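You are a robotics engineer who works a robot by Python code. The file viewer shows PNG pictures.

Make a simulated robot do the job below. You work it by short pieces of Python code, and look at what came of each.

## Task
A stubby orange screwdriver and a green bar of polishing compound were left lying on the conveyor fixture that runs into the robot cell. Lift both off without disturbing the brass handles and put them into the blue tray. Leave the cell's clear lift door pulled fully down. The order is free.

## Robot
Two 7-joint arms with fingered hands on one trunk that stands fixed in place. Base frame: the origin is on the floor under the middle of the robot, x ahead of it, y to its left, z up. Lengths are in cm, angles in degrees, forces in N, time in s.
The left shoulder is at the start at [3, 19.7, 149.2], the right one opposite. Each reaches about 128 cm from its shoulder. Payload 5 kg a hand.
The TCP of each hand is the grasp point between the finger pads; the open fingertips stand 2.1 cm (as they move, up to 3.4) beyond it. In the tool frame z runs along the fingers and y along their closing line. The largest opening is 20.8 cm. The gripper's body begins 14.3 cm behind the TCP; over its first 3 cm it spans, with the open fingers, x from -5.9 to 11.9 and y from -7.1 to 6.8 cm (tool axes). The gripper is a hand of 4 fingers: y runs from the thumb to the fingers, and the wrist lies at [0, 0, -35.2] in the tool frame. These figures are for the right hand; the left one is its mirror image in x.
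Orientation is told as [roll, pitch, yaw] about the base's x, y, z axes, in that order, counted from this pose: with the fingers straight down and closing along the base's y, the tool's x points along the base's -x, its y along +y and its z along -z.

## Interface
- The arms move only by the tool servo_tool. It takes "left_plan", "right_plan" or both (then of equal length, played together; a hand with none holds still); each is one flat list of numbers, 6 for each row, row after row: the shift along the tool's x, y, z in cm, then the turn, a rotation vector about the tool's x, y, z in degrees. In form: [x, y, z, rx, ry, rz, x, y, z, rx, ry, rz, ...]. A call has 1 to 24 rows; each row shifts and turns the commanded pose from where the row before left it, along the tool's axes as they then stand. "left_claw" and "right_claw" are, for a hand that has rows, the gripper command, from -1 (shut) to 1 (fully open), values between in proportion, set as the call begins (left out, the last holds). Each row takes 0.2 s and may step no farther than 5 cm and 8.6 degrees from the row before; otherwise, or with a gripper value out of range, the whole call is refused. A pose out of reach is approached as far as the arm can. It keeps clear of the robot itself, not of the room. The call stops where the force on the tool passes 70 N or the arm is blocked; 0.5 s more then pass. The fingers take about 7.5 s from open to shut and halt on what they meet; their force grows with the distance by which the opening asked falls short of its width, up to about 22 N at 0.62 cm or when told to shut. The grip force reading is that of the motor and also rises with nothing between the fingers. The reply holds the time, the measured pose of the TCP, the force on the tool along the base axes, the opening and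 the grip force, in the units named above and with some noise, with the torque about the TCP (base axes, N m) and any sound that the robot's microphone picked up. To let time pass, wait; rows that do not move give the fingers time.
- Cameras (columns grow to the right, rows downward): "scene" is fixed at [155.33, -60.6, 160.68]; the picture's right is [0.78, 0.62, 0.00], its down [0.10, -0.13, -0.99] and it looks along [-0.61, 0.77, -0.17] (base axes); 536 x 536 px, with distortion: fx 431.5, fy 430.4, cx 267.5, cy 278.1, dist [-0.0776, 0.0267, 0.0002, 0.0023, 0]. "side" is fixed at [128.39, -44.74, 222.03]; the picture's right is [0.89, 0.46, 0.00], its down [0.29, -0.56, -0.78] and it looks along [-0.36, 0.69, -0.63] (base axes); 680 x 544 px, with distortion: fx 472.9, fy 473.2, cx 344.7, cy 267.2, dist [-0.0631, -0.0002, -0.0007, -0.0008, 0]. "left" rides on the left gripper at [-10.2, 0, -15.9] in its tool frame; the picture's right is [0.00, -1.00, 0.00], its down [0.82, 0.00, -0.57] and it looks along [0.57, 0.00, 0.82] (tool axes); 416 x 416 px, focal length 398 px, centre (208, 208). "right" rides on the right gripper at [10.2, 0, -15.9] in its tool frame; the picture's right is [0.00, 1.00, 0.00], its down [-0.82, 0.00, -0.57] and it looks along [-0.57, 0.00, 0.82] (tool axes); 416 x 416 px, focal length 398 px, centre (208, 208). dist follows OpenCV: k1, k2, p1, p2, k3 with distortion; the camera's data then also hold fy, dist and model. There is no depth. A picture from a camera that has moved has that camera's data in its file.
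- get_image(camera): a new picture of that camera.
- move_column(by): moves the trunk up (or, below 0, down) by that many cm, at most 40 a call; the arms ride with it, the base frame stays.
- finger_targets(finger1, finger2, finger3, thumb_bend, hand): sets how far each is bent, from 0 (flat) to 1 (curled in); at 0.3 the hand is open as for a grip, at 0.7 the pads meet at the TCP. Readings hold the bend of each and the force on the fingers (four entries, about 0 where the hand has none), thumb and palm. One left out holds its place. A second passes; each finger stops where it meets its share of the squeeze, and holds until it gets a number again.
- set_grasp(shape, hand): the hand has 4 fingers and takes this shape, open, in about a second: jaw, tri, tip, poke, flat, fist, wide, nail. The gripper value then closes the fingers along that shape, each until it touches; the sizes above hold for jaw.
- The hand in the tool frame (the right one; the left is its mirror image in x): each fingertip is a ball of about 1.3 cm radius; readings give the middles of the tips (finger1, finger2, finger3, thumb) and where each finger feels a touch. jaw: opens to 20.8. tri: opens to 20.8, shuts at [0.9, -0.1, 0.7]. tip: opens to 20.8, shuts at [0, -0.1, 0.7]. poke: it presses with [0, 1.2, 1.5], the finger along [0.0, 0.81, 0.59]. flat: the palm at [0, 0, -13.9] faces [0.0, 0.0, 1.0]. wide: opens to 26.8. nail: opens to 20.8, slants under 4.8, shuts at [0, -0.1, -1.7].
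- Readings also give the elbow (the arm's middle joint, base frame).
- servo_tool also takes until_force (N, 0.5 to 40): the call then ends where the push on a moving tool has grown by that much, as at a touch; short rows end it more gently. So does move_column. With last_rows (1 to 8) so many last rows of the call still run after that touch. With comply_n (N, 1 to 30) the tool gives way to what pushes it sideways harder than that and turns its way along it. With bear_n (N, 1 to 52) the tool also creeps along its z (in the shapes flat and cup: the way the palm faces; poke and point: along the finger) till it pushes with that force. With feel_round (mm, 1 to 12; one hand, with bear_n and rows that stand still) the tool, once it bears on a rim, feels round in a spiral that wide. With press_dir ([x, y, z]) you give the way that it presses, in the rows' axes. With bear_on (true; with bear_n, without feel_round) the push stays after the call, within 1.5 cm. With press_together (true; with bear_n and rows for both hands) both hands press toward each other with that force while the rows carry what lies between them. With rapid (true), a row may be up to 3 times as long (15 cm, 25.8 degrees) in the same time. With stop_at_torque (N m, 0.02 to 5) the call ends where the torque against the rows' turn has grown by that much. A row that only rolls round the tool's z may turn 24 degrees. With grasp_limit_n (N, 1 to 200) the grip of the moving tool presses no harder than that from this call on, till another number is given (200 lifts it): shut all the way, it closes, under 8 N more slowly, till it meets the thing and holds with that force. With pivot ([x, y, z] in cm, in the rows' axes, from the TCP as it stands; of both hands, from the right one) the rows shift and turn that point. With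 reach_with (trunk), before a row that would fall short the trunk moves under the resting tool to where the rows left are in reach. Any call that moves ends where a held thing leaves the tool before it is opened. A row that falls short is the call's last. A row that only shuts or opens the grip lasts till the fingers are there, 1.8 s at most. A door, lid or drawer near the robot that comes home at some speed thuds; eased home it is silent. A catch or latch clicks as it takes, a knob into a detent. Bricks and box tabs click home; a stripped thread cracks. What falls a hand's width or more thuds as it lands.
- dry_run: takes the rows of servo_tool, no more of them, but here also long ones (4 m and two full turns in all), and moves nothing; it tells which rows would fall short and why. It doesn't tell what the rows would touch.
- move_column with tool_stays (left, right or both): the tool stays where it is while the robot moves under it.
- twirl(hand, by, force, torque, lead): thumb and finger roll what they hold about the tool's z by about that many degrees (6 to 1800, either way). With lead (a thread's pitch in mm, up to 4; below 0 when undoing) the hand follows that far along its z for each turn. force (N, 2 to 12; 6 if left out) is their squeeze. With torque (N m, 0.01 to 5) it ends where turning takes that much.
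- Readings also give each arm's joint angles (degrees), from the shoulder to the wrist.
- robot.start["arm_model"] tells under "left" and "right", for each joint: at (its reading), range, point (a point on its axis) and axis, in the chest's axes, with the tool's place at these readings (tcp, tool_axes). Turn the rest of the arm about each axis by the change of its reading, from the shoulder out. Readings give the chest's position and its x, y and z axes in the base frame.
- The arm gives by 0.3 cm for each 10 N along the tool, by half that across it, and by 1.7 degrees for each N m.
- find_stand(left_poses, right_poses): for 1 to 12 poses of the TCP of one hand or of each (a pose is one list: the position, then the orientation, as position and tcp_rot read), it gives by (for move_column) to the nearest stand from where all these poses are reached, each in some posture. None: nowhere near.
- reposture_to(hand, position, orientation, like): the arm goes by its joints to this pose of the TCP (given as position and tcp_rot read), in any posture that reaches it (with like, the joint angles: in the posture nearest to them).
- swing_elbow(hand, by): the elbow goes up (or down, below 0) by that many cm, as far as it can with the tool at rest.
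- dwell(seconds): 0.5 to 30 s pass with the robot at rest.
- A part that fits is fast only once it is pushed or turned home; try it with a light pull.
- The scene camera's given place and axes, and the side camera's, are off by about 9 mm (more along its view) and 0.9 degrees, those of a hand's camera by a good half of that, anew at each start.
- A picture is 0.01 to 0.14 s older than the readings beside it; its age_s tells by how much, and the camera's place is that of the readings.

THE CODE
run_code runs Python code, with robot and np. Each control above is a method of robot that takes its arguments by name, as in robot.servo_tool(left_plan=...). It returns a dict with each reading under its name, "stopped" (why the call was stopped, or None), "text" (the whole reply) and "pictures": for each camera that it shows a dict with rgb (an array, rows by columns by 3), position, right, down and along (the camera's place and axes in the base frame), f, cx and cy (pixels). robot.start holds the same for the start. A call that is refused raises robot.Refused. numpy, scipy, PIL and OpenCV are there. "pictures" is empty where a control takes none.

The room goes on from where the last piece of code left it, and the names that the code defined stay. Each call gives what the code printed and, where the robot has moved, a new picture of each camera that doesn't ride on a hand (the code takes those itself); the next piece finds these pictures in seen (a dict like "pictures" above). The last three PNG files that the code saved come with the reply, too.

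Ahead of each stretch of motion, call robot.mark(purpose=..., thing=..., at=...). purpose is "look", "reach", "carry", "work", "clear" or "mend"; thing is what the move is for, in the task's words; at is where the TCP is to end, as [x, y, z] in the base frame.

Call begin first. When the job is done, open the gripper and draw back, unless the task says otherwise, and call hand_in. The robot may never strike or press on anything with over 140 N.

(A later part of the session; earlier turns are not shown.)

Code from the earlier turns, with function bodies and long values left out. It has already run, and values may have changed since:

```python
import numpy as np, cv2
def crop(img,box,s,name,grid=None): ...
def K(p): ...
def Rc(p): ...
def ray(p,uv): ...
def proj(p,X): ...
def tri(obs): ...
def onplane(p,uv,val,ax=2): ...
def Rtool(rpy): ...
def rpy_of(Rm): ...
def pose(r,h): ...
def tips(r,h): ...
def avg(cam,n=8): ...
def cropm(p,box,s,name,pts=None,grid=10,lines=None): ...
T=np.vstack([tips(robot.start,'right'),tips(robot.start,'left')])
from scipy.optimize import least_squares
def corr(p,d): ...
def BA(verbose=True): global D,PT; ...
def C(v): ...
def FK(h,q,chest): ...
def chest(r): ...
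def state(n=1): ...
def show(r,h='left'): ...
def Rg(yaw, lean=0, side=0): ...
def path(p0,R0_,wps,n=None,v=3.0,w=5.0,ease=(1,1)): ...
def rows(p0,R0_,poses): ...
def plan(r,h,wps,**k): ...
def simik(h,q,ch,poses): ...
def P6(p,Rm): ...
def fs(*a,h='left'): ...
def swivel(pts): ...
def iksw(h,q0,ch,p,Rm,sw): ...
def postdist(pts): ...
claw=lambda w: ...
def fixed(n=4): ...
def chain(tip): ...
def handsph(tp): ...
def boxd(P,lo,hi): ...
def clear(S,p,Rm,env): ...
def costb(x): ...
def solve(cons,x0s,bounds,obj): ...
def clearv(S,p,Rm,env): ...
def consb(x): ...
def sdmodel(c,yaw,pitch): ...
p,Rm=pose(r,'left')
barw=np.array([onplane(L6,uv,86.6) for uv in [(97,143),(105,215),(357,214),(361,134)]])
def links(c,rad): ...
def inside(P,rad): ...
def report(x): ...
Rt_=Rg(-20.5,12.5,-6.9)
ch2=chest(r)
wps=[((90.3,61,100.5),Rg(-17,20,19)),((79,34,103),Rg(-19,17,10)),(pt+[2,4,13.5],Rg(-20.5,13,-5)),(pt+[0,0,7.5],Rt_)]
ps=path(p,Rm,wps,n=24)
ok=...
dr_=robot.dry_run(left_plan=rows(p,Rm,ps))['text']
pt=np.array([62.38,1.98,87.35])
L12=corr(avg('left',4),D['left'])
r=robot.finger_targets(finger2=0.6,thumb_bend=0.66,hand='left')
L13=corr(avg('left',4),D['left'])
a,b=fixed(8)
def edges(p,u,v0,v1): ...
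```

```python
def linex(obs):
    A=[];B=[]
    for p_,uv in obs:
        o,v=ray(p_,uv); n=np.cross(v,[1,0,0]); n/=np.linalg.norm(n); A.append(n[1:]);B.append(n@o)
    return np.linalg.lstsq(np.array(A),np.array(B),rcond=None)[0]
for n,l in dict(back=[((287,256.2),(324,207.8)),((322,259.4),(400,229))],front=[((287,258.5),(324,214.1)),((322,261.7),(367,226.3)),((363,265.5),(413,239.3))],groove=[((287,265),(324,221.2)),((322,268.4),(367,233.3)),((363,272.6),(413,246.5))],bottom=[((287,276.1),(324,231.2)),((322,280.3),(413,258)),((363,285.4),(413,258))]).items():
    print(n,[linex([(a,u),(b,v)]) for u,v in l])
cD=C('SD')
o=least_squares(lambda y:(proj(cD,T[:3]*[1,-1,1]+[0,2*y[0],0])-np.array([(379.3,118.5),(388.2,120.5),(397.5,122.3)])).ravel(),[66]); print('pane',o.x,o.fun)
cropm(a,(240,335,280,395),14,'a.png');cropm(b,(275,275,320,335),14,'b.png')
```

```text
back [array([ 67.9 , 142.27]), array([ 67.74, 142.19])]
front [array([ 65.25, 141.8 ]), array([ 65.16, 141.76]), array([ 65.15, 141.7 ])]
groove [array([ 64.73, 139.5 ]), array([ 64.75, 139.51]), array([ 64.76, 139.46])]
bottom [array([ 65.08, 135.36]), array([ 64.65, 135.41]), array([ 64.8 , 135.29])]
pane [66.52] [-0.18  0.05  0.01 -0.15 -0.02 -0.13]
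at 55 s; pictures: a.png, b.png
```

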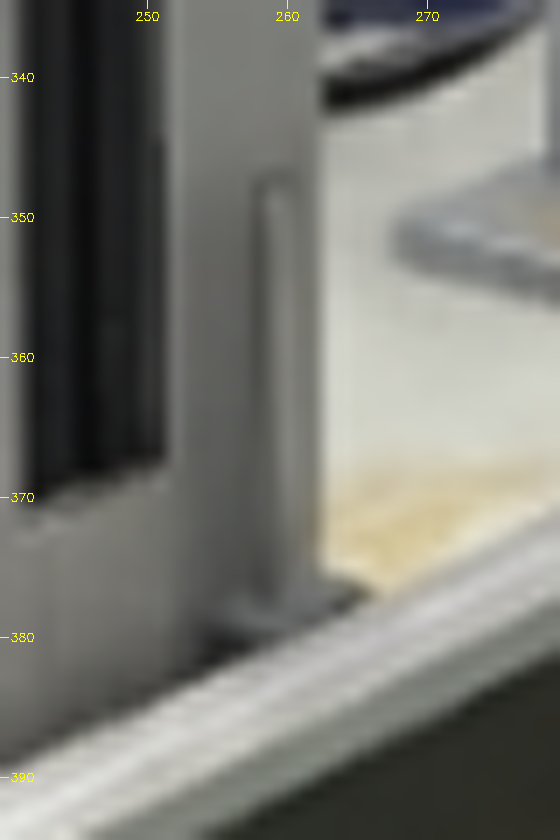

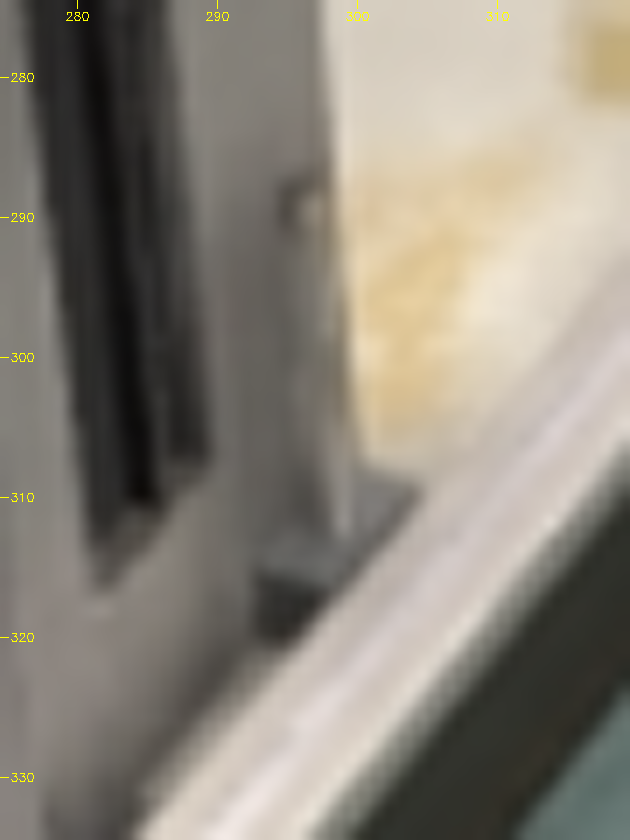

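```python
p,Rm=pose(r,'left'); ch2=chest(r)
Rd=Rg(0,0,95); XD=80.
p1=np.array([64,5,102.]);R1=Rg(-19,12,3)
psA=path(p,Rm,[(p+[0,-.05,5],Rm),(p1,R1)],n=8)
psB=path(p1,R1,[((73,32,123),Rg(-8,5,50)),((XD,57,138.6),Rd)],n=24)
psC=path(np.array([XD,57,138.6]),Rd,[((XD,64.7,138.6),Rd)],n=2)+path(np.array([XD,64.7,138.6]),Rd,[((XD,64.7,106),Rd)],n=6)
ps=psA+psB+psC
for (q,e,w_,err),pp in zip(simik('left',r['left_joint angles'],ch2,ps),ps):
    pts=FK('left',q,ch2)[2]
    print(pp[0],q.round(0),e,w_,'sw',round(swivel(pts)),'post',round(postdist(pts),1))
print(robot.dry_run(left_plan=rows(p,Rm,ps[1::2]))['text'])
```

```text
[62.57  1.8  88.13] [-33.  50. -29. 117.  53.  14.  31.] [ 37.22  10.61 162.  ] [ 56.75   8.45 122.22] sw -3 post 33.3
[62.57  1.78 89.85] [-35.  49. -32. 118.  52.  16.  33.] [ 35.94   9.9  163.1 ] [ 56.75   8.42 123.94] sw -4 post 33.3
[62.57  1.77 92.38] [-39.  48. -36. 118.  50.  19.  36.] [ 34.06   9.05 164.59] [ 56.75   8.42 126.47] sw -6 post 33.3
[62.69  2.03 94.85] [-43.  47. -40. 118.  48.  22.  39.] [ 32.07   7.85 165.9 ] [ 56.72   8.19 129.01] sw -8 post 33.3
[62.99  2.72 97.28] [-48.  46. -45. 118.  45.  24.  43.] [ 29.88   5.97 166.92] [ 56.65   7.61 131.58] sw -11 post 33.3
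[63.45  3.74 99.67] [-54.  47. -51. 118.  42.  26.  47.] [ 27.61   3.63 167.55] [ 56.57   6.74 134.08] sw -15 post 33.3
[ 63.81   4.56 101.23] [-57.  48. -55. 117.  40.  28.  50.] [ 26.13   1.89 167.72] [ 56.51   6.05 135.65] sw -18 post 33.3
[ 64.   5. 102.] [-59.  49. -56. 117.  39.  29.  52.] [ 25.41   0.98 167.72] [ 56.48   5.68 136.4 ] sw -19 post 33.3
[ 64.21   5.57 102.5 ] [-60.  49. -58. 117.  38.  29.  52.] [ 25.06   0.41 167.64] [ 56.61   5.62 136.89] sw -21 post 33.3
[ 64.62   6.72 103.49] [-62.  50. -60. 116.  36.  31.  54.] [ 24.42  -0.71 167.43] [ 56.87   5.51 137.82] sw -23 post 33.3
[ 65.24   8.45 104.96] [-64.  52. -64. 115.  34.  33.  56.] [ 23.62  -2.31 166.99] [ 57.29   5.33 139.13] sw -26 post 33.3
[ 66.07  10.77 106.9 ] [-66.  54. -68. 113.  32.  35.  59.] [ 22.85  -4.31 166.2 ] [ 57.91   5.11 140.69] sw -30 post 33.3
[ 66.88  13.11 108.82] [-68.  57. -72. 112.  29.  37.  61.] [ 22.39  -6.14 165.21] [ 58.59   4.9  142.05] sw -34 post 33.3
[ 67.69  15.47 110.72] [-69.  59. -75. 110.  27.  39.  63.] [ 22.23  -7.81 164.05] [ 59.33   4.72 143.2 ] sw -38 post 33.3
[ 68.49  17.84 112.59] [-69.  62. -78. 109.  25.  41.  64.] [ 22.35  -9.31 162.75] [ 60.14   4.6  144.14] sw -41 post 33.3
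[ 69.28  20.24 114.44] [-69.  65. -80. 107.  23.  42.  66.] [ 22.73 -10.64 161.33] [ 61.02   4.55 144.87] sw -45 post 33.3
[ 70.07  22.65 116.26] [-68.  67. -83. 105.  21.  44.  67.] [ 23.34 -11.8  159.8 ] [ 61.97   4.58 145.39] sw -48 post 33.3
[ 70.85  25.08 118.06] [-68.  70. -85. 103.  19.  45.  68.] [ 24.18 -12.79 158.17] [ 62.99   4.72 145.71] sw -52 post 33.3
[ 71.62  27.53 119.84] [-67.  72. -87. 102.  17.  45.  69.] [ 25.2  -13.59 156.44] [ 64.08   4.98 145.83] sw -55 post 33.3
[ 72.38  29.99 121.59] [-65.  75. -89. 100.  16.  46.  70.] [ 26.41 -14.2  154.61] [ 65.23   5.38 145.75] sw -58 post 33.3
[ 73.14  32.47 123.32] [-64.  78. -91.  98.  14.  47.  71.] [ 27.78 -14.6  152.7 ] [ 66.45   5.93 145.49] sw -62 post 33.3
[ 73.89  34.96 125.03] [-62.  80. -93.  97.  12.  47.  72.] [ 29.29 -14.8  150.69] [ 67.72   6.65 145.04] sw -65 post 33.3
[ 74.64  37.48 126.71] [-59.  83. -95.  95.  11.  47.  73.] [ 30.91 -14.76 148.58] [ 69.03   7.55 144.41] sw -68 post 33.3
[ 75.38  40.02 128.37] [-57.  85. -97.  93.   9.  47.  74.] [ 32.64 -14.48 146.37] [ 70.39   8.67 143.62] sw -72 post 33.3
[ 76.11  42.58 130.01] [-54.  88. -99.  91.   8.  47.  75.] [ 34.45 -13.92 144.08] [ 71.79  10.   142.68] sw -75 post 33.3
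[ 76.83  45.16 131.62] [ -51.   90. -101.   89.    6.   47.   77.] [ 36.33 -13.06 141.7 ] [ 73.23  11.57 141.59] sw -78 post 33.3
[ 77.55  47.76 133.22] [ -48.   93. -103.   87.    5.   46.   78.] [ 38.24 -11.86 139.26] [ 74.7   13.4  140.39] sw -82 post 33.3
[ 78.26  50.38 134.78] [ -44.   95. -106.   85.    3.   46.   80.] [ 40.15 -10.29 136.78] [ 76.19  15.48 139.09] sw -85 post 33.3
[ 78.96  53.01 136.33] [ -40.   97. -108.   82.    2.   47.   82.] [ 42.03  -8.32 134.32] [ 77.7   17.84 137.7 ] sw -89 post 33.3
[ 79.48  55.   137.47] [ -37.   99. -110.   80.    0.   47.   84.] [ 43.4   -6.57 132.5 ] [ 78.85  19.8  136.63] sw -92 post 33.3
[ 79.83  56.33 138.23] [ -35.  100. -112.   78.   -0.   47.   85.] [ 44.29  -5.26 131.32] [ 79.61  21.19 135.89] sw -93 post 33.3
[ 80.   57.  138.6] [ -34.  100. -113.   77.   -1.   47.   86.] [ 44.72  -4.57 130.74] [ 80.    21.91 135.53] sw -94 post 33.3
[ 80.    60.85 138.6 ] [ -31.   99. -113.   77.   -1.   45.   86.] [ 45.94  -2.29 130.87] [ 80.    25.76 135.53] sw -94 post 33.3
[ 80.   64.7 138.6] [ -28.   98. -113.   76.   -1.   42.   87.] [ 47.1    0.19 130.99] [ 80.    29.61 135.53] sw -94 post 33.3
[ 80.    64.7  135.88] [ -27.  100. -113.   76.   -0.   42.   88.] [ 47.08   0.07 129.25] [ 80.    29.61 132.81] sw -94 post 33.3
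[ 80.    64.7  130.45] [ -26.  104. -112.   76.    1.   43.   92.] [ 46.94   0.06 125.81] [ 80.    29.61 127.38] sw -96 post 33.3
[ 80.   64.7 122.3] [ -24.  109. -110.   75.    2.   44.   97.] [ 46.47   0.59 120.79] [ 80.    29.61 119.23] sw -98 post 33.3
[ 80.    64.7  114.15] [ -21.  114. -109.   72.    4.   47.  102.] [ 45.78   1.81 116.06] [ 80.    29.61 111.08] sw -99 post 33.3
[ 80.    64.7  108.72] [ -19.  117. -109.   68.    4.   49.  105.] [ 45.26   3.05 113.14] [ 80.    29.61 105.64] sw -100 post 33.3
[ 80.   64.7 106. ] [ -17.  119. -109.   66.    4.   50.  107.] [ 45.     3.82 111.76] [ 80.    29.61 102.93] sw -101 post 33.3
every row is in reach
left fingertips at the last pose, as now bent (base frame): [[83.7, 61.4, 122.2], [80.0, 65.3, 110.0], [76.3, 61.4, 122.2], [79.9, 65.6, 103.4]]
at 55 s; pictures: scene, side
```

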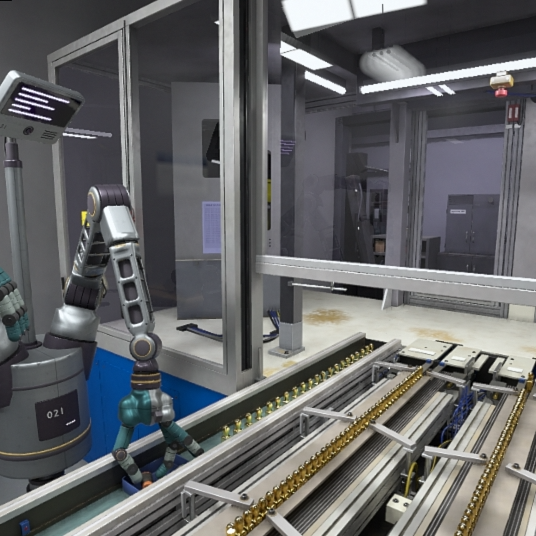

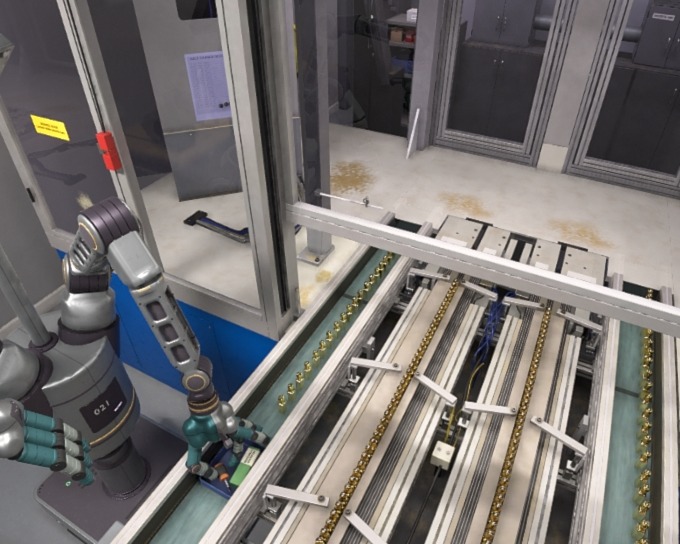

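```python
for p1_,R1_,mids,Rd_ in [((64,7,101),Rg(-20,12,-5),[((72,30,116),Rg(-10,8,15)),((78,48,130),Rg(-3,2,52))],Rg(0,0,95)),
                     ((64,7,101),Rg(-20,12,-5),[((72,34,122),Rg(-10,0,15)),((79,49,136),Rg(-3,-8,52))],Rg(0,0,95)),
                     ((64,7,101),Rg(-20,12,-5),[((72,34,122),Rg(-10,0,20)),((79,49,136),Rg(-3,-3,52))],Rg(0,0,90)),
                     ((64,7,101),Rg(-20,12,-5),[((73,38,123),Rg(-8,3,35))],Rg(0,0,92))]:
    p1_=np.array(p1_,float)
    ps=path(p,Rm,[(p+[0,-.05,5],Rm),(p1_,R1_)],n=8)+path(p1_,R1_,mids+[((XD,57,138.6),Rd_)],n=24)+path(np.array([XD,57,138.6]),Rd_,[((XD,64.7,138.6),Rd_)],n=2)+path(np.array([XD,64.7,138.6]),Rd_,[((XD,64.7,108),Rd_)],n=6)
    o=simik('left',r['left_joint angles'],ch2,ps); print('--')
    for i in (7,15,23,31,33,39):
        q,e,w_,err=o[i]; pts=FK('left',q,ch2)[2]; print(ps[i][0],q.round(0),e,w_,'sw',round(swivel(pts)),'post',round(postdist(pts),1))
```

```text
--
[ 64.   7. 101.] [-48.  43. -50. 117.  40.  30.  43.] [ 28.86   8.62 168.45] [ 58.14  12.33 135.32] sw -12 post 33.3
[ 70.82  26.55 113.57] [-53.  47. -72. 103.  25.  44.  54.] [ 28.02   5.68 168.07] [ 64.27  21.24 147.77] sw -26 post 33.3
[ 78.22  48.87 130.77] [-45.  73. -94.  80.   7.  54.  69.] [ 38.21  -3.27 153.06] [ 75.84  20.13 151.  ] sw -61 post 33.3
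[ 80.   57.  138.6] [ -34.   99. -111.   77.   -4.   47.   88.] [ 44.64  -4.62 131.74] [ 80.    21.91 135.53] sw -92 post 33.3
[ 80.   64.7 138.6] [ -28.   97. -112.   76.   -4.   42.   89.] [ 47.03   0.13 131.92] [ 80.    29.61 135.53] sw -92 post 33.3
[ 80.   64.7 108. ] [ -19.  117. -107.   67.    1.   49.  107.] [ 45.47   3.14 113.59] [ 80.    29.61 104.92] sw -98 post 33.3
--
[ 64.   7. 101.] [-48.  43. -50. 117.  40.  30.  43.] [ 28.86   8.62 168.45] [ 58.14  12.33 135.32] sw -12 post 33.3
[ 69.77  27.75 116.75] [-49.  45. -72.  96.  21.  57.  55.] [ 29.11   8.04 168.12] [ 67.19  23.76 151.65] sw -25 post 33.3
[ 79.    49.02 136.01] [-36.  68. -89.  59.   2.  75.  70.] [ 41.66   4.27 153.7 ] [ 82.46  21.29 157.44] sw -57 post 33.3
[ 80.   57.  138.6] [ -35.   96. -106.   77.  -11.   48.   93.] [ 44.45  -4.6  134.15] [ 80.    21.91 135.53] sw -87 post 33.3
[ 80.   64.7 138.6] [ -29.   94. -107.   76.  -12.   43.   94.] [ 46.85   0.15 134.18] [ 80.    29.61 135.53] sw -86 post 33.3
[ 80.   64.7 108. ] [ -19.  114. -102.   67.   -6.   49.  112.] [ 46.12   3.03 115.6 ] [ 80.    29.61 104.92] sw -93 post 33.3
--
[ 64.   7. 101.] [-48.  43. -50. 117.  40.  30.  43.] [ 28.86   8.62 168.45] [ 58.14  12.33 135.32] sw -12 post 33.3
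[ 69.27  26.31 115.57] [-52.  47. -73.  99.  21.  54.  56.] [ 28.48   5.53 167.72] [ 66.29  20.81 150.23] sw -27 post 33.3
[ 78.8   48.14 135.54] [-41.  66. -90.  67.   4.  68.  68.] [ 39.03   2.32 156.29] [ 79.02  21.41 158.47] sw -55 post 33.3
[ 80.   57.  138.6] [ -36.   93. -106.   77.   -8.   48.   88.] [ 44.19  -4.36 136.78] [ 80.    21.78 138.6 ] sw -84 post 33.3
[ 80.   64.7 138.6] [ -30.   91. -106.   75.   -8.   43.   88.] [ 46.55   0.37 136.95] [ 80.    29.48 138.6 ] sw -84 post 33.3
[ 80.   64.7 108. ] [ -21.  111. -101.   70.   -2.   46.  107.] [ 46.46   2.17 117.92] [ 80.    29.48 107.99] sw -91 post 33.3
--
[ 64.   7. 101.] [-48.  43. -50. 117.  40.  30.  43.] [ 28.86   8.62 168.45] [ 58.14  12.33 135.32] sw -12 post 33.3
[ 69.42  26.49 114.48] [-57.  50. -76. 104.  22.  45.  57.] [ 26.88   1.97 167.3 ] [ 63.55  18.02 148.16] sw -30 post 33.3
[ 75.51  45.34 128.75] [-51.  71. -93.  88.   8.  50.  68.] [ 34.94  -5.88 154.97] [ 72.18  17.81 150.47] sw -58 post 33.3
[ 80.   57.  138.6] [ -35.   97. -110.   77.   -3.   48.   86.] [ 44.52  -4.58 133.62] [ 80.    21.8  137.37] sw -90 post 33.3
[ 80.   64.7 138.6] [ -29.   94. -110.   76.   -3.   43.   86.] [ 46.89   0.17 133.87] [ 80.    29.5  137.37] sw -89 post 33.3
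[ 80.   64.7 108. ] [ -20.  115. -106.   69.    3.   47.  105.] [ 45.78   2.53 115.16] [ 80.    29.5  106.77] sw -96 post 33.3
at 55 s; pictures: none, as the robot has not moved
```

```python
Rd=Rg(0,0,92)
p1=np.array([64,7,101.]);R1=Rg(-20,12,-5)
robot.mark(purpose='clear',thing='stubby orange screwdriver',at=p1.tolist())
r=robot.servo_tool(left_plan=plan(r,'left',[(p+[-.05,-.1,5],Rm),(p1,R1)],n=8)); show(r)
assert r['stopped'] is None and max(r['left_finger forces'])<1
L14=corr(avg('left',3),D['left']); cropm(L14,(0,0,416,416),2,'a.png',grid=20)
robot.mark(purpose='reach',thing="cell's clear lift door",at=[XD,64.4,138.7])
r=robot.set_grasp(shape='jaw',hand='left')
pl=plan(r,'left',[((73,38,123),Rg(-8,3,35)),((XD,59,138.7),Rd)],n=24)
d_=robot.dry_run(left_plan=pl)['text']; print(d_); assert d_.startswith('every')
r=robot.servo_tool(left_plan=pl,left_claw=claw(10),grasp_limit_n=200); show(r)
print(tips(r,'left'))
L15=corr(avg('left',6),D['left'])
RL=[((55,y_,z_),(95,y_,z_)) for y_,z_ in ((65.15,141.85),(64.75,139.45),(64.75,135.35))]
RL=[(np.array(u)*[0,1,1]+[62,0,0],np.array(v)) for u,v in RL]
cropm(L15,(0,0,416,416),2.5,'b.png',grid=20,lines=RL)
a,b=fixed()
cropm(b,(280,170,440,330),6,'c.png',tips(r,'left'))
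```

```text
t 57.0 stopped: None
   left_position [63.95, 7.11, 101.07]
   left_tcp_rot [-5.4, -11.8, -18.9]
   left_wrist_force [0.3, 0.4, -0.2]
   left_torque [0.01, 0.0, 0.03]
   left_grip_width 18.06
   left_gripper_force 0.0
   left_shape fingers
   left_bend [0.0, 0.6, 0.0, 0.66]
   left_finger forces [0.0, 0.0, 0.1, 0.1, 0.1, 0.0]
   left_fingertips [[-3.65, 16.37, -2.0], [0.03, 3.93, 0.92], [3.65, 16.46, -2.0], [0.05, -2.57, 0.61]]
   left_joint angles [-48.0, 42.0, -49.7, 117.0, 39.4, 30.1, 44.0]
   left_elbow [28.22, 9.55, 168.85]
   chest [0.38, -0.12, 129.13]
every row is in reach
left fingertips at the last pose, as now bent (base frame): [[83.7, 59.3, 150.7], [80.0, 59.3, 150.5], [76.3, 59.3, 150.6], [80.0, 60.1, 127.2]]
t 64.3 stopped: None
   left_position [79.91, 58.84, 138.75]
   left_tcp_rot [91.9, 0.0, -0.2]
   left_wrist_force [-0.4, -1.0, -0.1]
   left_torque [0.01, -0.02, 0.0]
   left_grip_width 9.92
   left_gripper_force 0.0
   left_shape jaw
   left_bend [0.51, 0.51, 0.51, 0.51]
   left_finger forces [0.0, 0.1, 0.0, 0.1, 0.1, 0.0]
   left_fingertips [[-3.75, 6.22, 0.81], [-0.02, 6.19, 0.77], [3.71, 6.16, 0.84], [0.01, -6.47, 0.63]]
   left_joint angles [-34.6, 95.4, -109.5, 78.1, -3.8, 45.8, 86.1]
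   left_elbow [44.52, -3.41, 134.35]
   chest [0.46, -0.05, 129.03]
[[ 83.66  59.43 144.99]
 [ 79.93  59.4  144.96]
 [ 76.2   59.49 144.93]
 [ 79.9   59.68 132.3 ]]
at 64 s; pictures: scene, side, a.png, b.png, c.png
```

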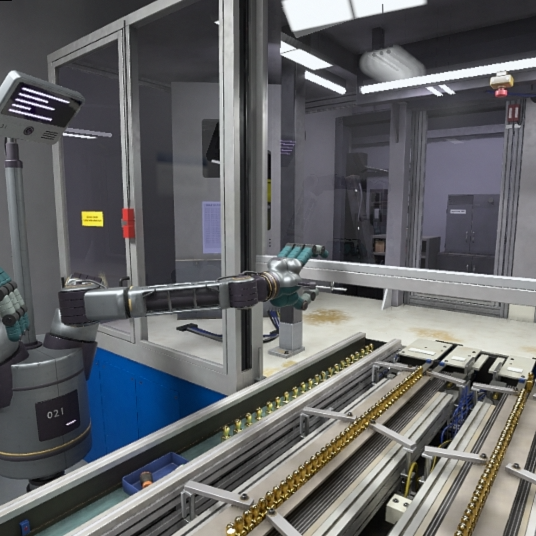

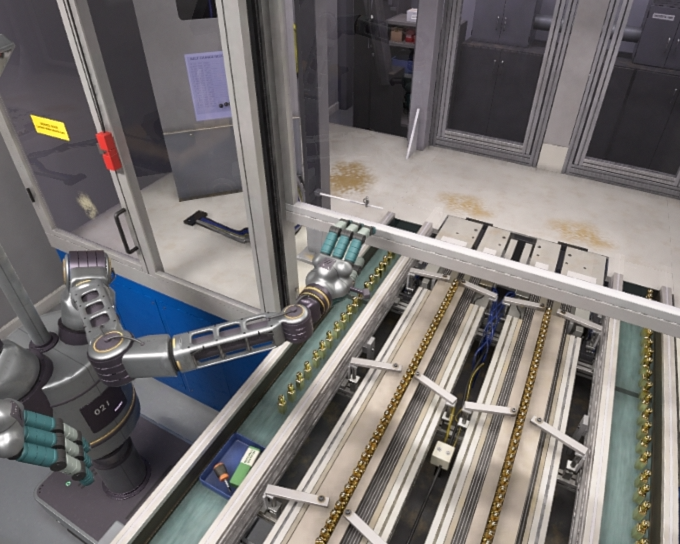

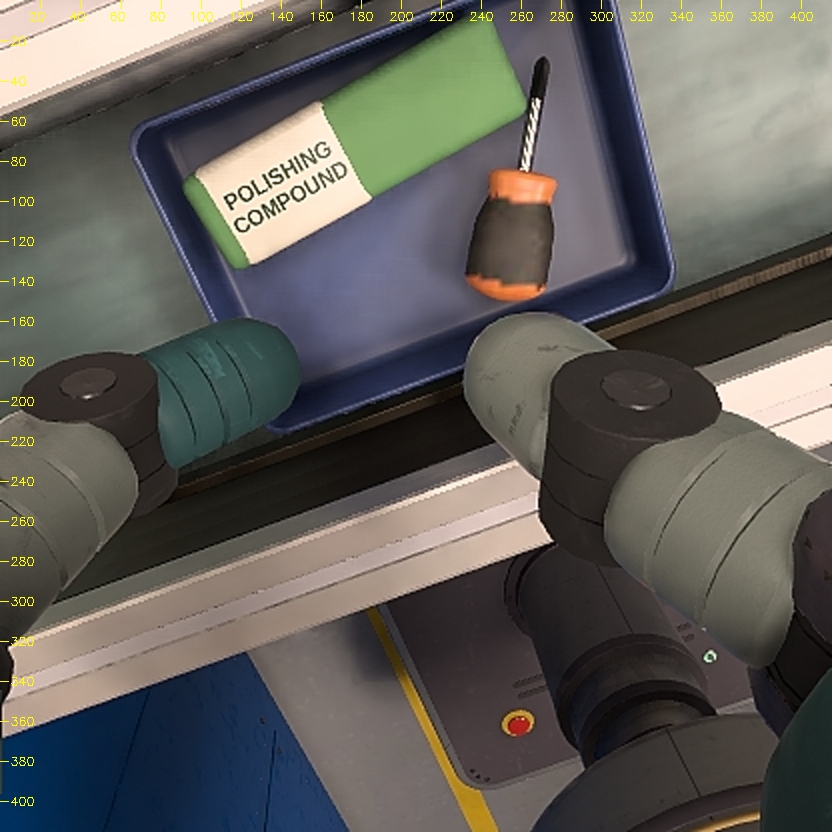

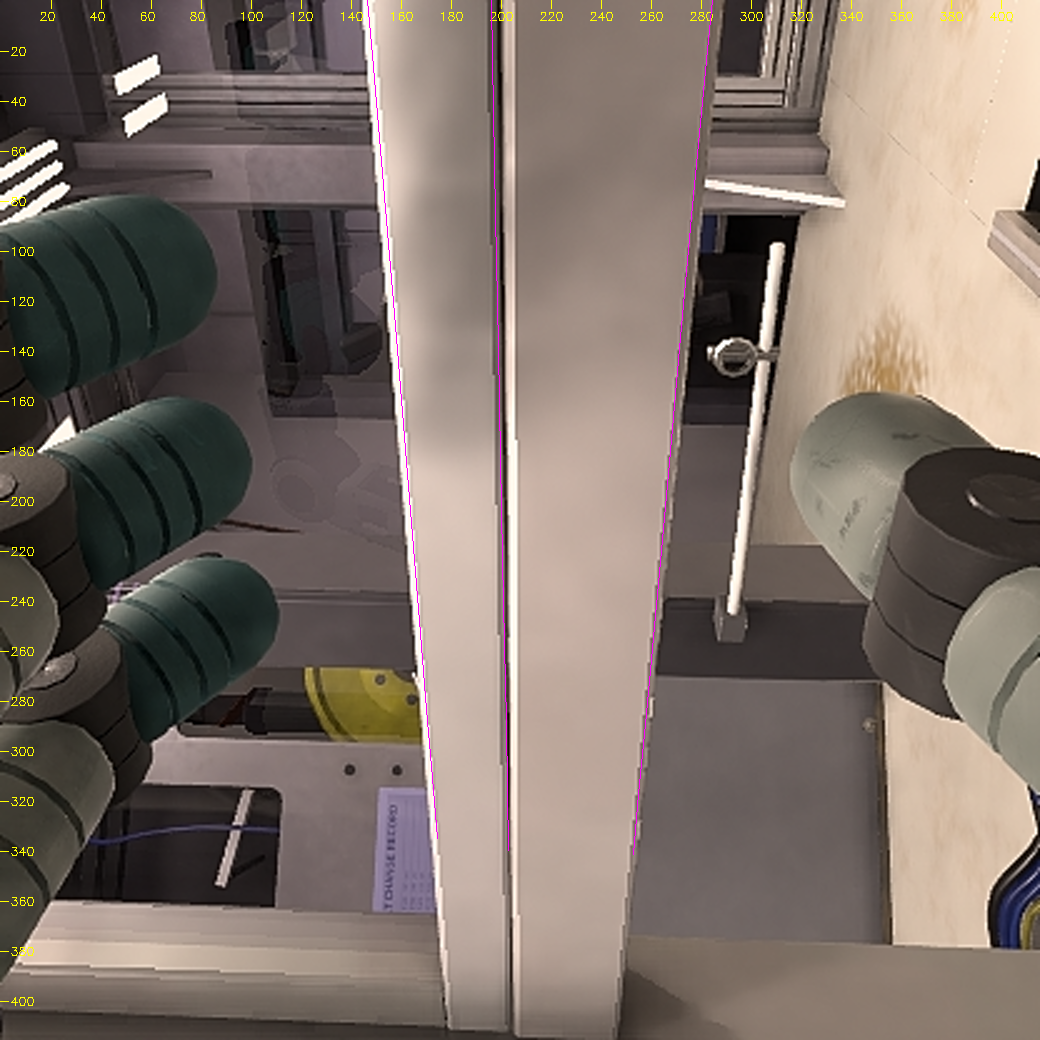

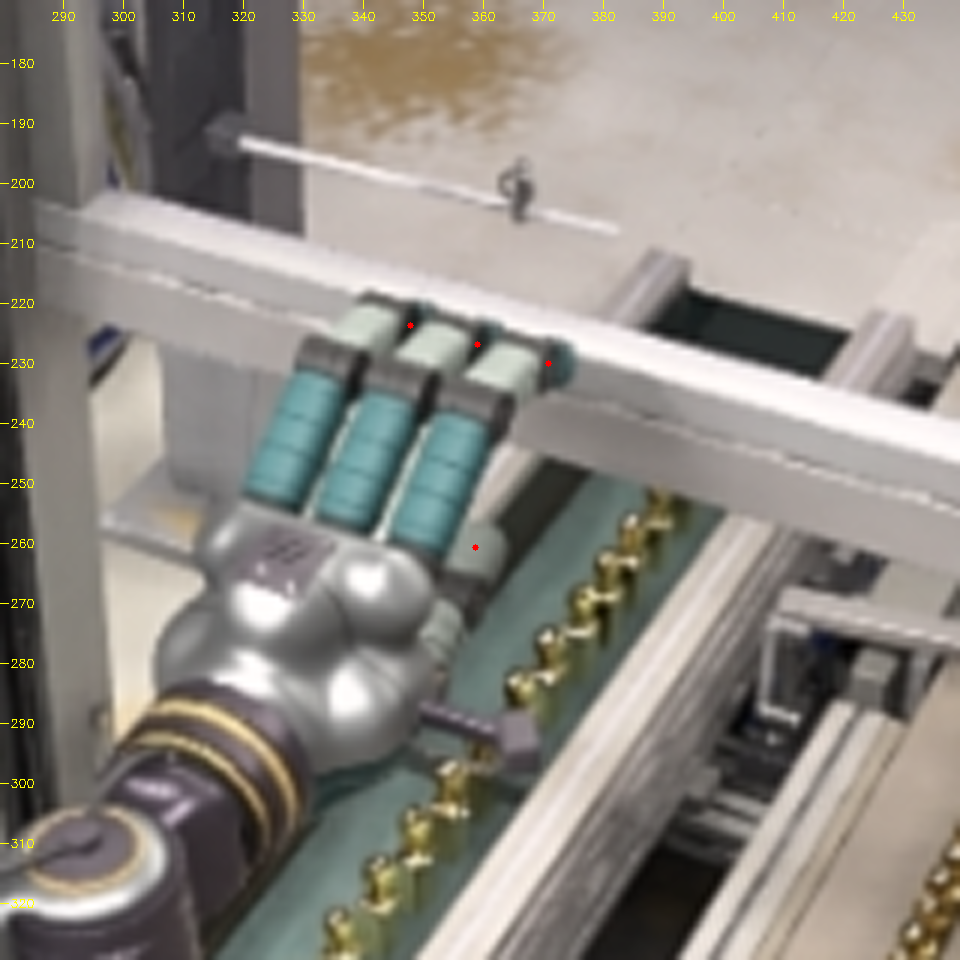

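```python
p,Rm=pose(r,'left')
ys=[59.4,60.3,61.2,62.1,62.9,63.5,63.9,64.15,64.35,64.55,64.75,64.95,65.15,65.35,65.55]
ps=[(np.array([p[0],y_,138.6 if i>1 else 138.68]),Rd) for i,y_ in enumerate(ys)]
r=robot.servo_tool(left_plan=rows(p,Rm,ps),left_claw=claw(8),until_force=3); show(r)
print(tips(r,'left'))
L16=corr(avg('left',4),D['left'])
cropm(L16,(0,0,416,416),2.5,'b.png',grid=20,lines=RL)
```

```text
t 67.5 stopped: stopped in row 10 (left hand): the force on the tool changed by as much as was asked; the commanded pose now lies on the row's line, as far along as the tool got
   left_position [79.8, 64.31, 138.69]
   left_tcp_rot [92.3, 0.4, 0.0]
   left_wrist_force [0.0, 0.1, 1.2]
   left_torque [0.01, -0.02, 0.05]
   left_grip_width 7.98
   left_gripper_force 0.1
   left_shape jaw
   left_bend [0.55, 0.55, 0.55, 0.55]
   left_finger forces [0.1, 0.3, 0.1, 0.0, 0.0, 0.0]
   left_fingertips [[-3.73, 5.28, 0.77], [0.0, 5.29, 0.93], [3.69, 5.22, 0.77], [-0.08, -5.53, 0.56]]
   left_joint angles [-30.1, 94.2, -110.0, 77.0, -4.4, 42.6, 86.7]
   left_elbow [46.35, -0.09, 134.21]
   chest [0.46, -0.02, 129.03]
[[ 83.57  64.87 143.97]
 [ 79.84  65.03 144.01]
 [ 76.15  64.87 143.96]
 [ 79.84  65.09 133.19]]
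at 68 s; pictures: scene, side, b.png
```

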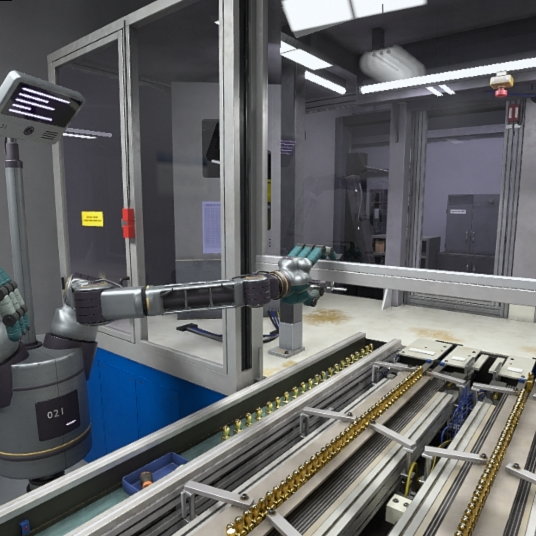

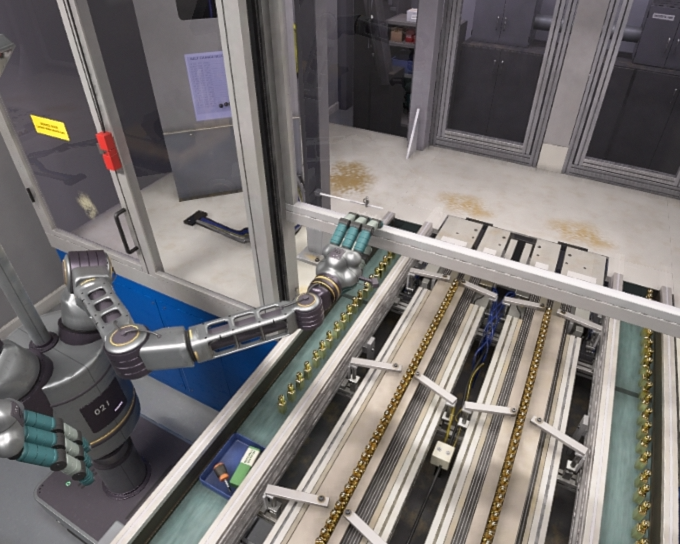

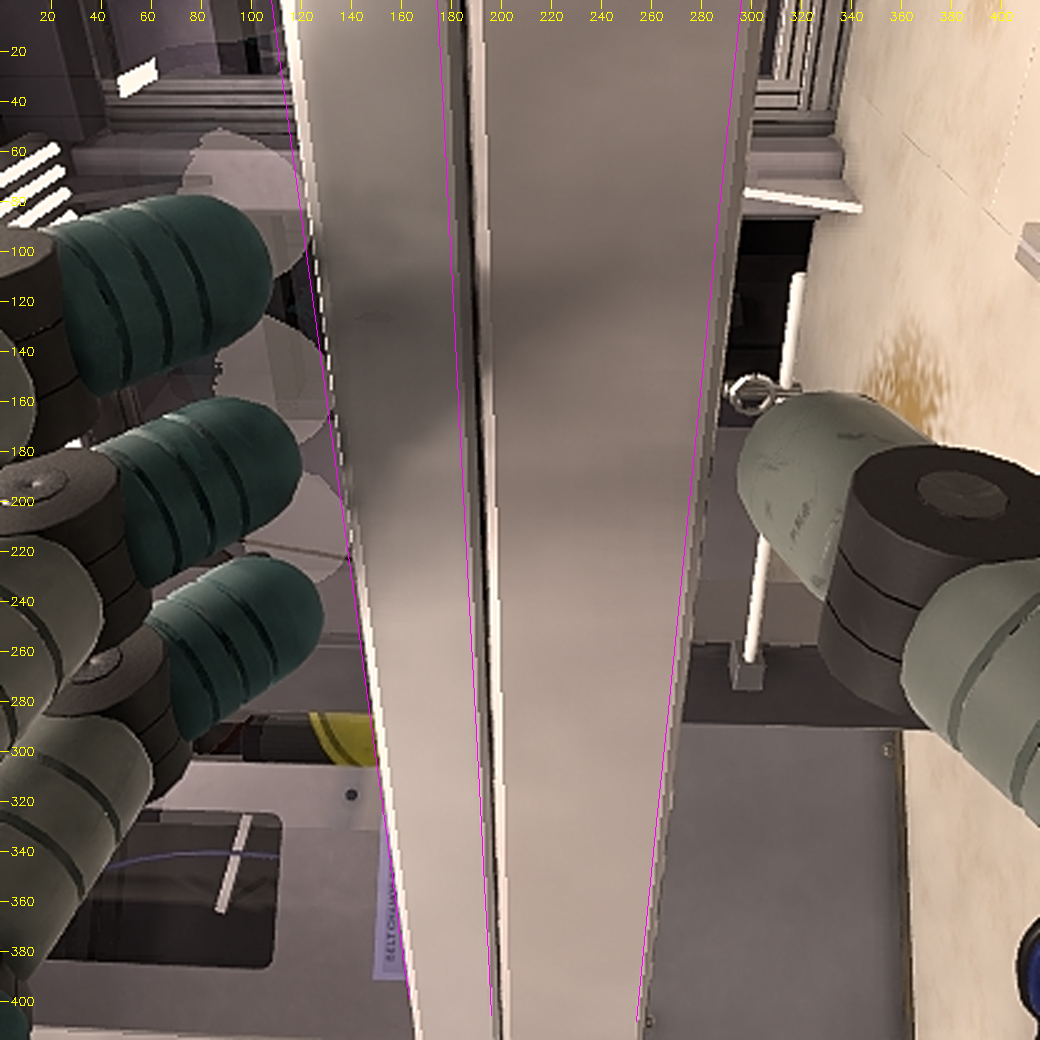

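```python
p,Rm=pose(r,'left')
r=robot.servo_tool(left_plan=rows(p,Rm,[(p+[0,0,-.15],Rm)])+[0]*6*6,left_claw=-1); show(r)
print(tips(r,'left'))
L16=corr(avg('left',4),D['left'])
cropm(L16,(0,0,416,416),2,'b.png',grid=20,lines=RL)
```

```text
t 69.2 stopped: None
   left_position [79.97, 64.35, 138.69]
   left_tcp_rot [92.5, 0.2, -0.1]
   left_wrist_force [1.1, 1.9, 1.8]
   left_mean force [0.57, 0.32, 1.26]
   left_torque [0.2, 0.13, -0.03]
   left_grip_width 6.42
   left_gripper_force 21.8
   left_shape jaw
   left_bend [0.58, 0.58, 0.58, 0.58]
   left_finger forces [7.0, 7.7, 7.7, 0.0, 19.5, 0.1]
   left_fingertips [[-3.72, 4.41, 0.79], [-0.04, 4.47, 0.85], [3.7, 4.47, 0.86], [-0.04, -4.66, 0.5]]
   left_touch [[-3.64, 3.54, 1.1], [-0.01, 3.65, 1.22], [3.8, 3.43, 1.08], [0.01, -3.44, 0.62]]
   left_joint angles [-30.0, 94.4, -110.0, 76.9, -4.4, 42.5, 87.0]
   left_elbow [46.24, -0.2, 134.4]
   chest [0.48, -0.03, 129.03]
[[ 83.71  64.94 143.12]
 [ 80.03  65.   143.19]
 [ 76.29  65.02 143.21]
 [ 80.    65.05 134.06]]
at 69 s; pictures: scene, side, b.png
```

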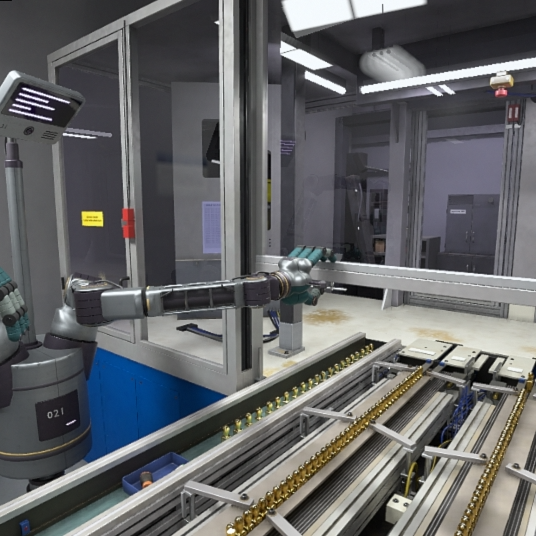

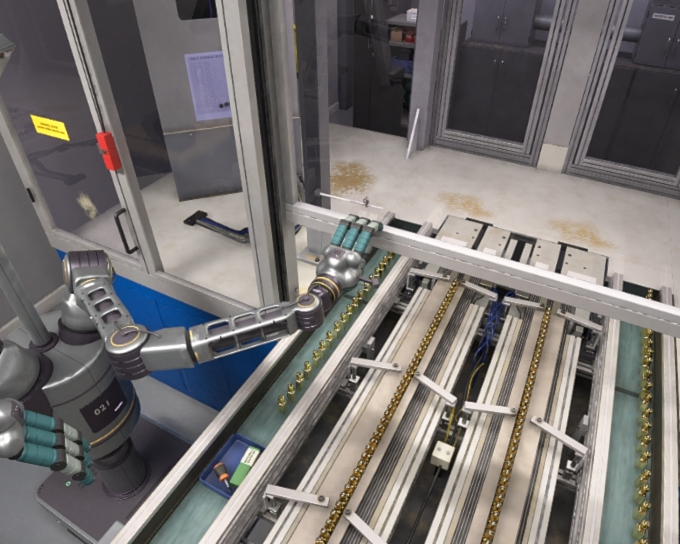

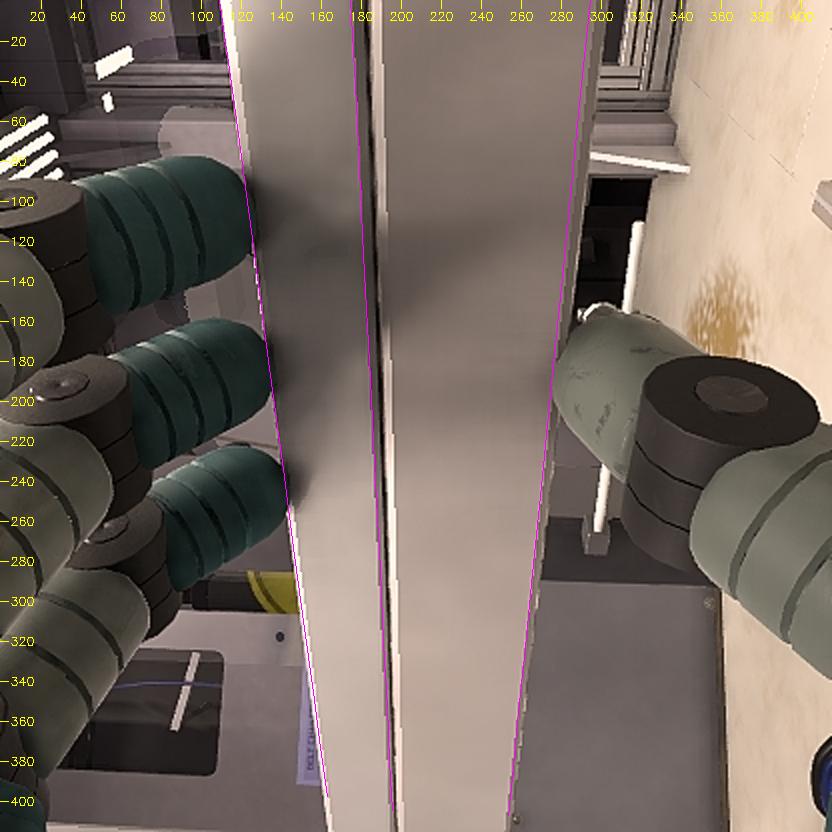

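```python
robot.mark(purpose='work',thing="cell's clear lift door",at=[XD,64.4,108.3])
p,Rm=pose(r,'left'); pd0=p.copy()
ps=[(p+[0,.12,-d_],Rm) for d_ in np.arange(1,11)*.5]
r=robot.servo_tool(left_plan=rows(p,Rm,ps),until_force=38); show(r); print([l for l in r['text'].split('\n') if 'sound' in l or 'heard' in l])
L17=corr(avg('left',3),D['left'])
cropm(L17,(0,0,416,416),2,'b.png',grid=20)
```

```text
t 71.7 stopped: None
   left_position [80.02, 64.33, 134.19]
   left_tcp_rot [92.9, 0.1, -0.1]
   left_wrist_force [0.2, 0.5, 8.2]
   left_torque [0.26, 0.08, 0.03]
   left_grip_width 6.3
   left_gripper_force 22.3
   left_shape jaw
   left_bend [0.57, 0.57, 0.57, 0.58]
   left_finger forces [8.8, 8.8, 8.8, 0.0, 17.3, 0.1]
   left_fingertips [[-3.67, 4.53, 0.95], [0.04, 4.59, 0.82], [3.68, 4.59, 0.98], [0.07, -4.47, 0.52]]
   left_touch [[-3.69, 3.56, 1.08], [0.09, 3.6, 1.06], [3.72, 3.49, 1.07], [0.06, -3.26, 0.55]]
   left_joint angles [-29.0, 97.9, -109.1, 77.5, -3.7, 42.3, 90.1]
   left_elbow [46.26, -0.31, 131.18]
   chest [0.41, -0.07, 129.03]
[]
at 72 s; pictures: scene, side, b.png
```

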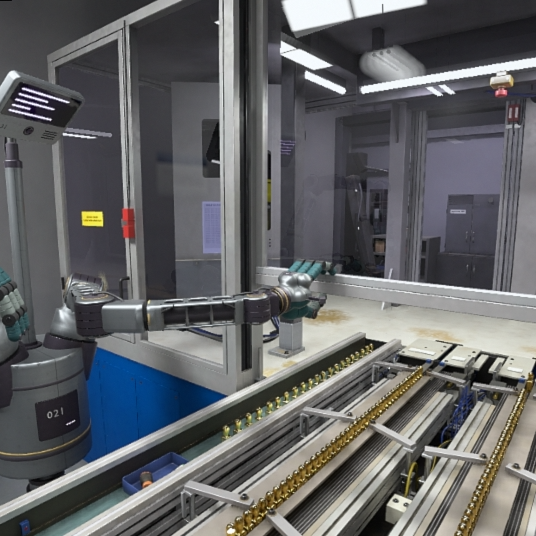

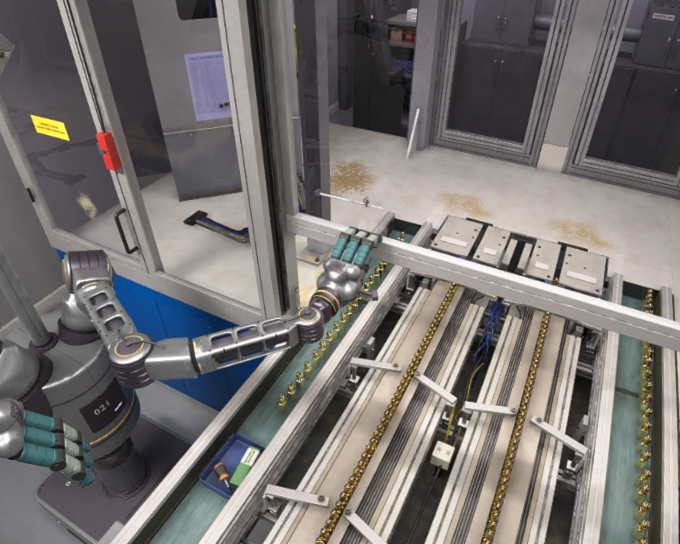

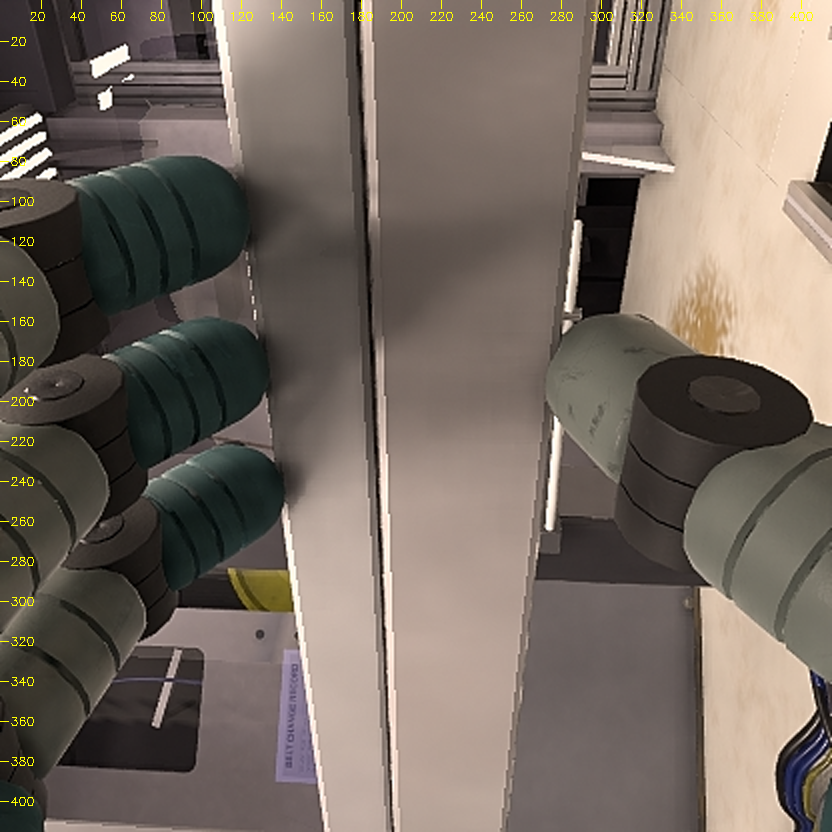

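```python
p,_=pose(r,'left')
pl=rows(p,Rd,path(p,Rd,[(np.array([p[0],p[1],111.3]),Rd)],n=20))
d_=robot.dry_run(left_plan=pl+rows(p,Rd,[(p+[0,0,-4.5],Rd)]))['text']; print(d_); assert d_.startswith('every')
r=robot.servo_tool(left_plan=pl); show(r)
if r['stopped'] is None and min(r['left_finger forces'][:3])>2:
    pl=rows(p,Rd,[(p+[0,0,-.3*i],Rd) for i in range(1,16)])
    r=robot.servo_tool(left_plan=pl,until_force=12); print(r['text'])
L18=corr(avg('left',4),D['left'])
cropm(L18,(0,0,416,416),2.5,'a.png',grid=20)
a,b=fixed()
cropm(a,(220,300,380,440),6,'b.png');cropm(b,(260,250,420,410),6,'c.png')
```

```text
every row is in reach
left fingertips at the last pose, as now bent (base frame): [[83.6, 65.2, 110.8], [79.9, 65.2, 110.8], [76.2, 65.2, 110.8], [79.9, 65.2, 101.6]]
t 76.1 stopped: None
   left_position [80.02, 64.34, 111.23]
   left_tcp_rot [93.0, 0.1, -0.2]
   left_wrist_force [0.5, -2.6, 7.9]
   left_torque [0.32, 0.09, -0.05]
   left_grip_width 6.32
   left_gripper_force 22.1
   left_shape jaw
   left_bend [0.57, 0.57, 0.57, 0.59]
   left_finger forces [9.1, 9.2, 9.1, 0.1, 18.3, 0.0]
   left_fingertips [[-3.75, 4.63, 0.92], [0.0, 4.65, 0.96], [3.7, 4.72, 0.76], [0.04, -4.43, 0.49]]
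   left_touch [[-3.77, 3.71, 1.0], [0.05, 3.66, 1.04], [3.71, 3.75, 0.99], [0.05, -3.25, 0.61]]
   left_joint angles [-23.1, 108.3, -97.6, 71.9, -11.3, 46.7, 111.4]
   left_elbow [46.66, 1.82, 120.65]
   chest [0.41, -0.1, 128.98]
clock: 79.2
left_position: [80.05, 64.26, 108.32]
left_tcp_rot: [93.1, 0.2, -0.1]
left_wrist_force: [-0.2, -0.9, 3.1]
left_torque: [0.19, 0.02, 0.0]
left_grip_width: 6.45
left_gripper_force: 21.9
left_shape: jaw
left_bend: [0.57, 0.57, 0.57, 0.58]
left_finger forces: [7.6, 7.7, 7.6, 0.0, 19.7, 0.0]
left_fingertips: [[-3.75, 4.7, 0.79], [-0.01, 4.73, 0.79], [3.7, 4.72, 0.76], [0.04, -4.43, 0.49]]
left_touch: [[-3.67, 3.74, 0.92], [0.07, 3.71, 0.99], [3.7, 3.71, 1.02], [-0.03, -3.19, 0.4]]
left_joint angles: [-22.1, 108.2, -94.5, 70.1, -15.3, 48.2, 115.6]
left_elbow: [46.37, 2.25, 119.85]
right_position: [55.12, -36.38, 135.96]
right_tcp_rot: [-0.1, -0.1, -34.8]
right_wrist_force: [0.7, -0.1, -0.4]
right_torque: [-0.01, -0.07, 0.01]
right_grip_width: 20.78
right_gripper_force: 0.0
right_shape: jaw
right_bend: [0.3, 0.3, 0.3, 0.3]
right_finger forces: [0.0, 0.0, 0.1, 0.0, 0.0, 0.0]
right_fingertips: [[3.72, 11.53, 0.91], [0.0, 11.57, 0.93], [-3.74, 11.62, 0.94], [0.02, -11.9, 0.56]]
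right_joint angles: [-19.9, 3.6, -22.1, 94.8, -19.1, 81.4, -54.6]
right_elbow: [10.08, -35.25, 173.76]
left joints allow a turn about the tool's z of: [310.0, -70.0]
trunk travel left (down, up): [-14.4, 34.6]
chest position: [0.43, -0.17, 128.9]
chest axes: [[1.0, 0.0001, -0.0038], [-0.0001, 1.0, 0.0009], [0.0038, -0.0009, 1.0]]
heard: thud
stopped in row 13 (left hand): the force on the tool changed by as much as was asked; the commanded pose now lies on the row's line, as far along as the tool got
at 79 s; pictures: scene, side, a.png, b.png, c.png
```

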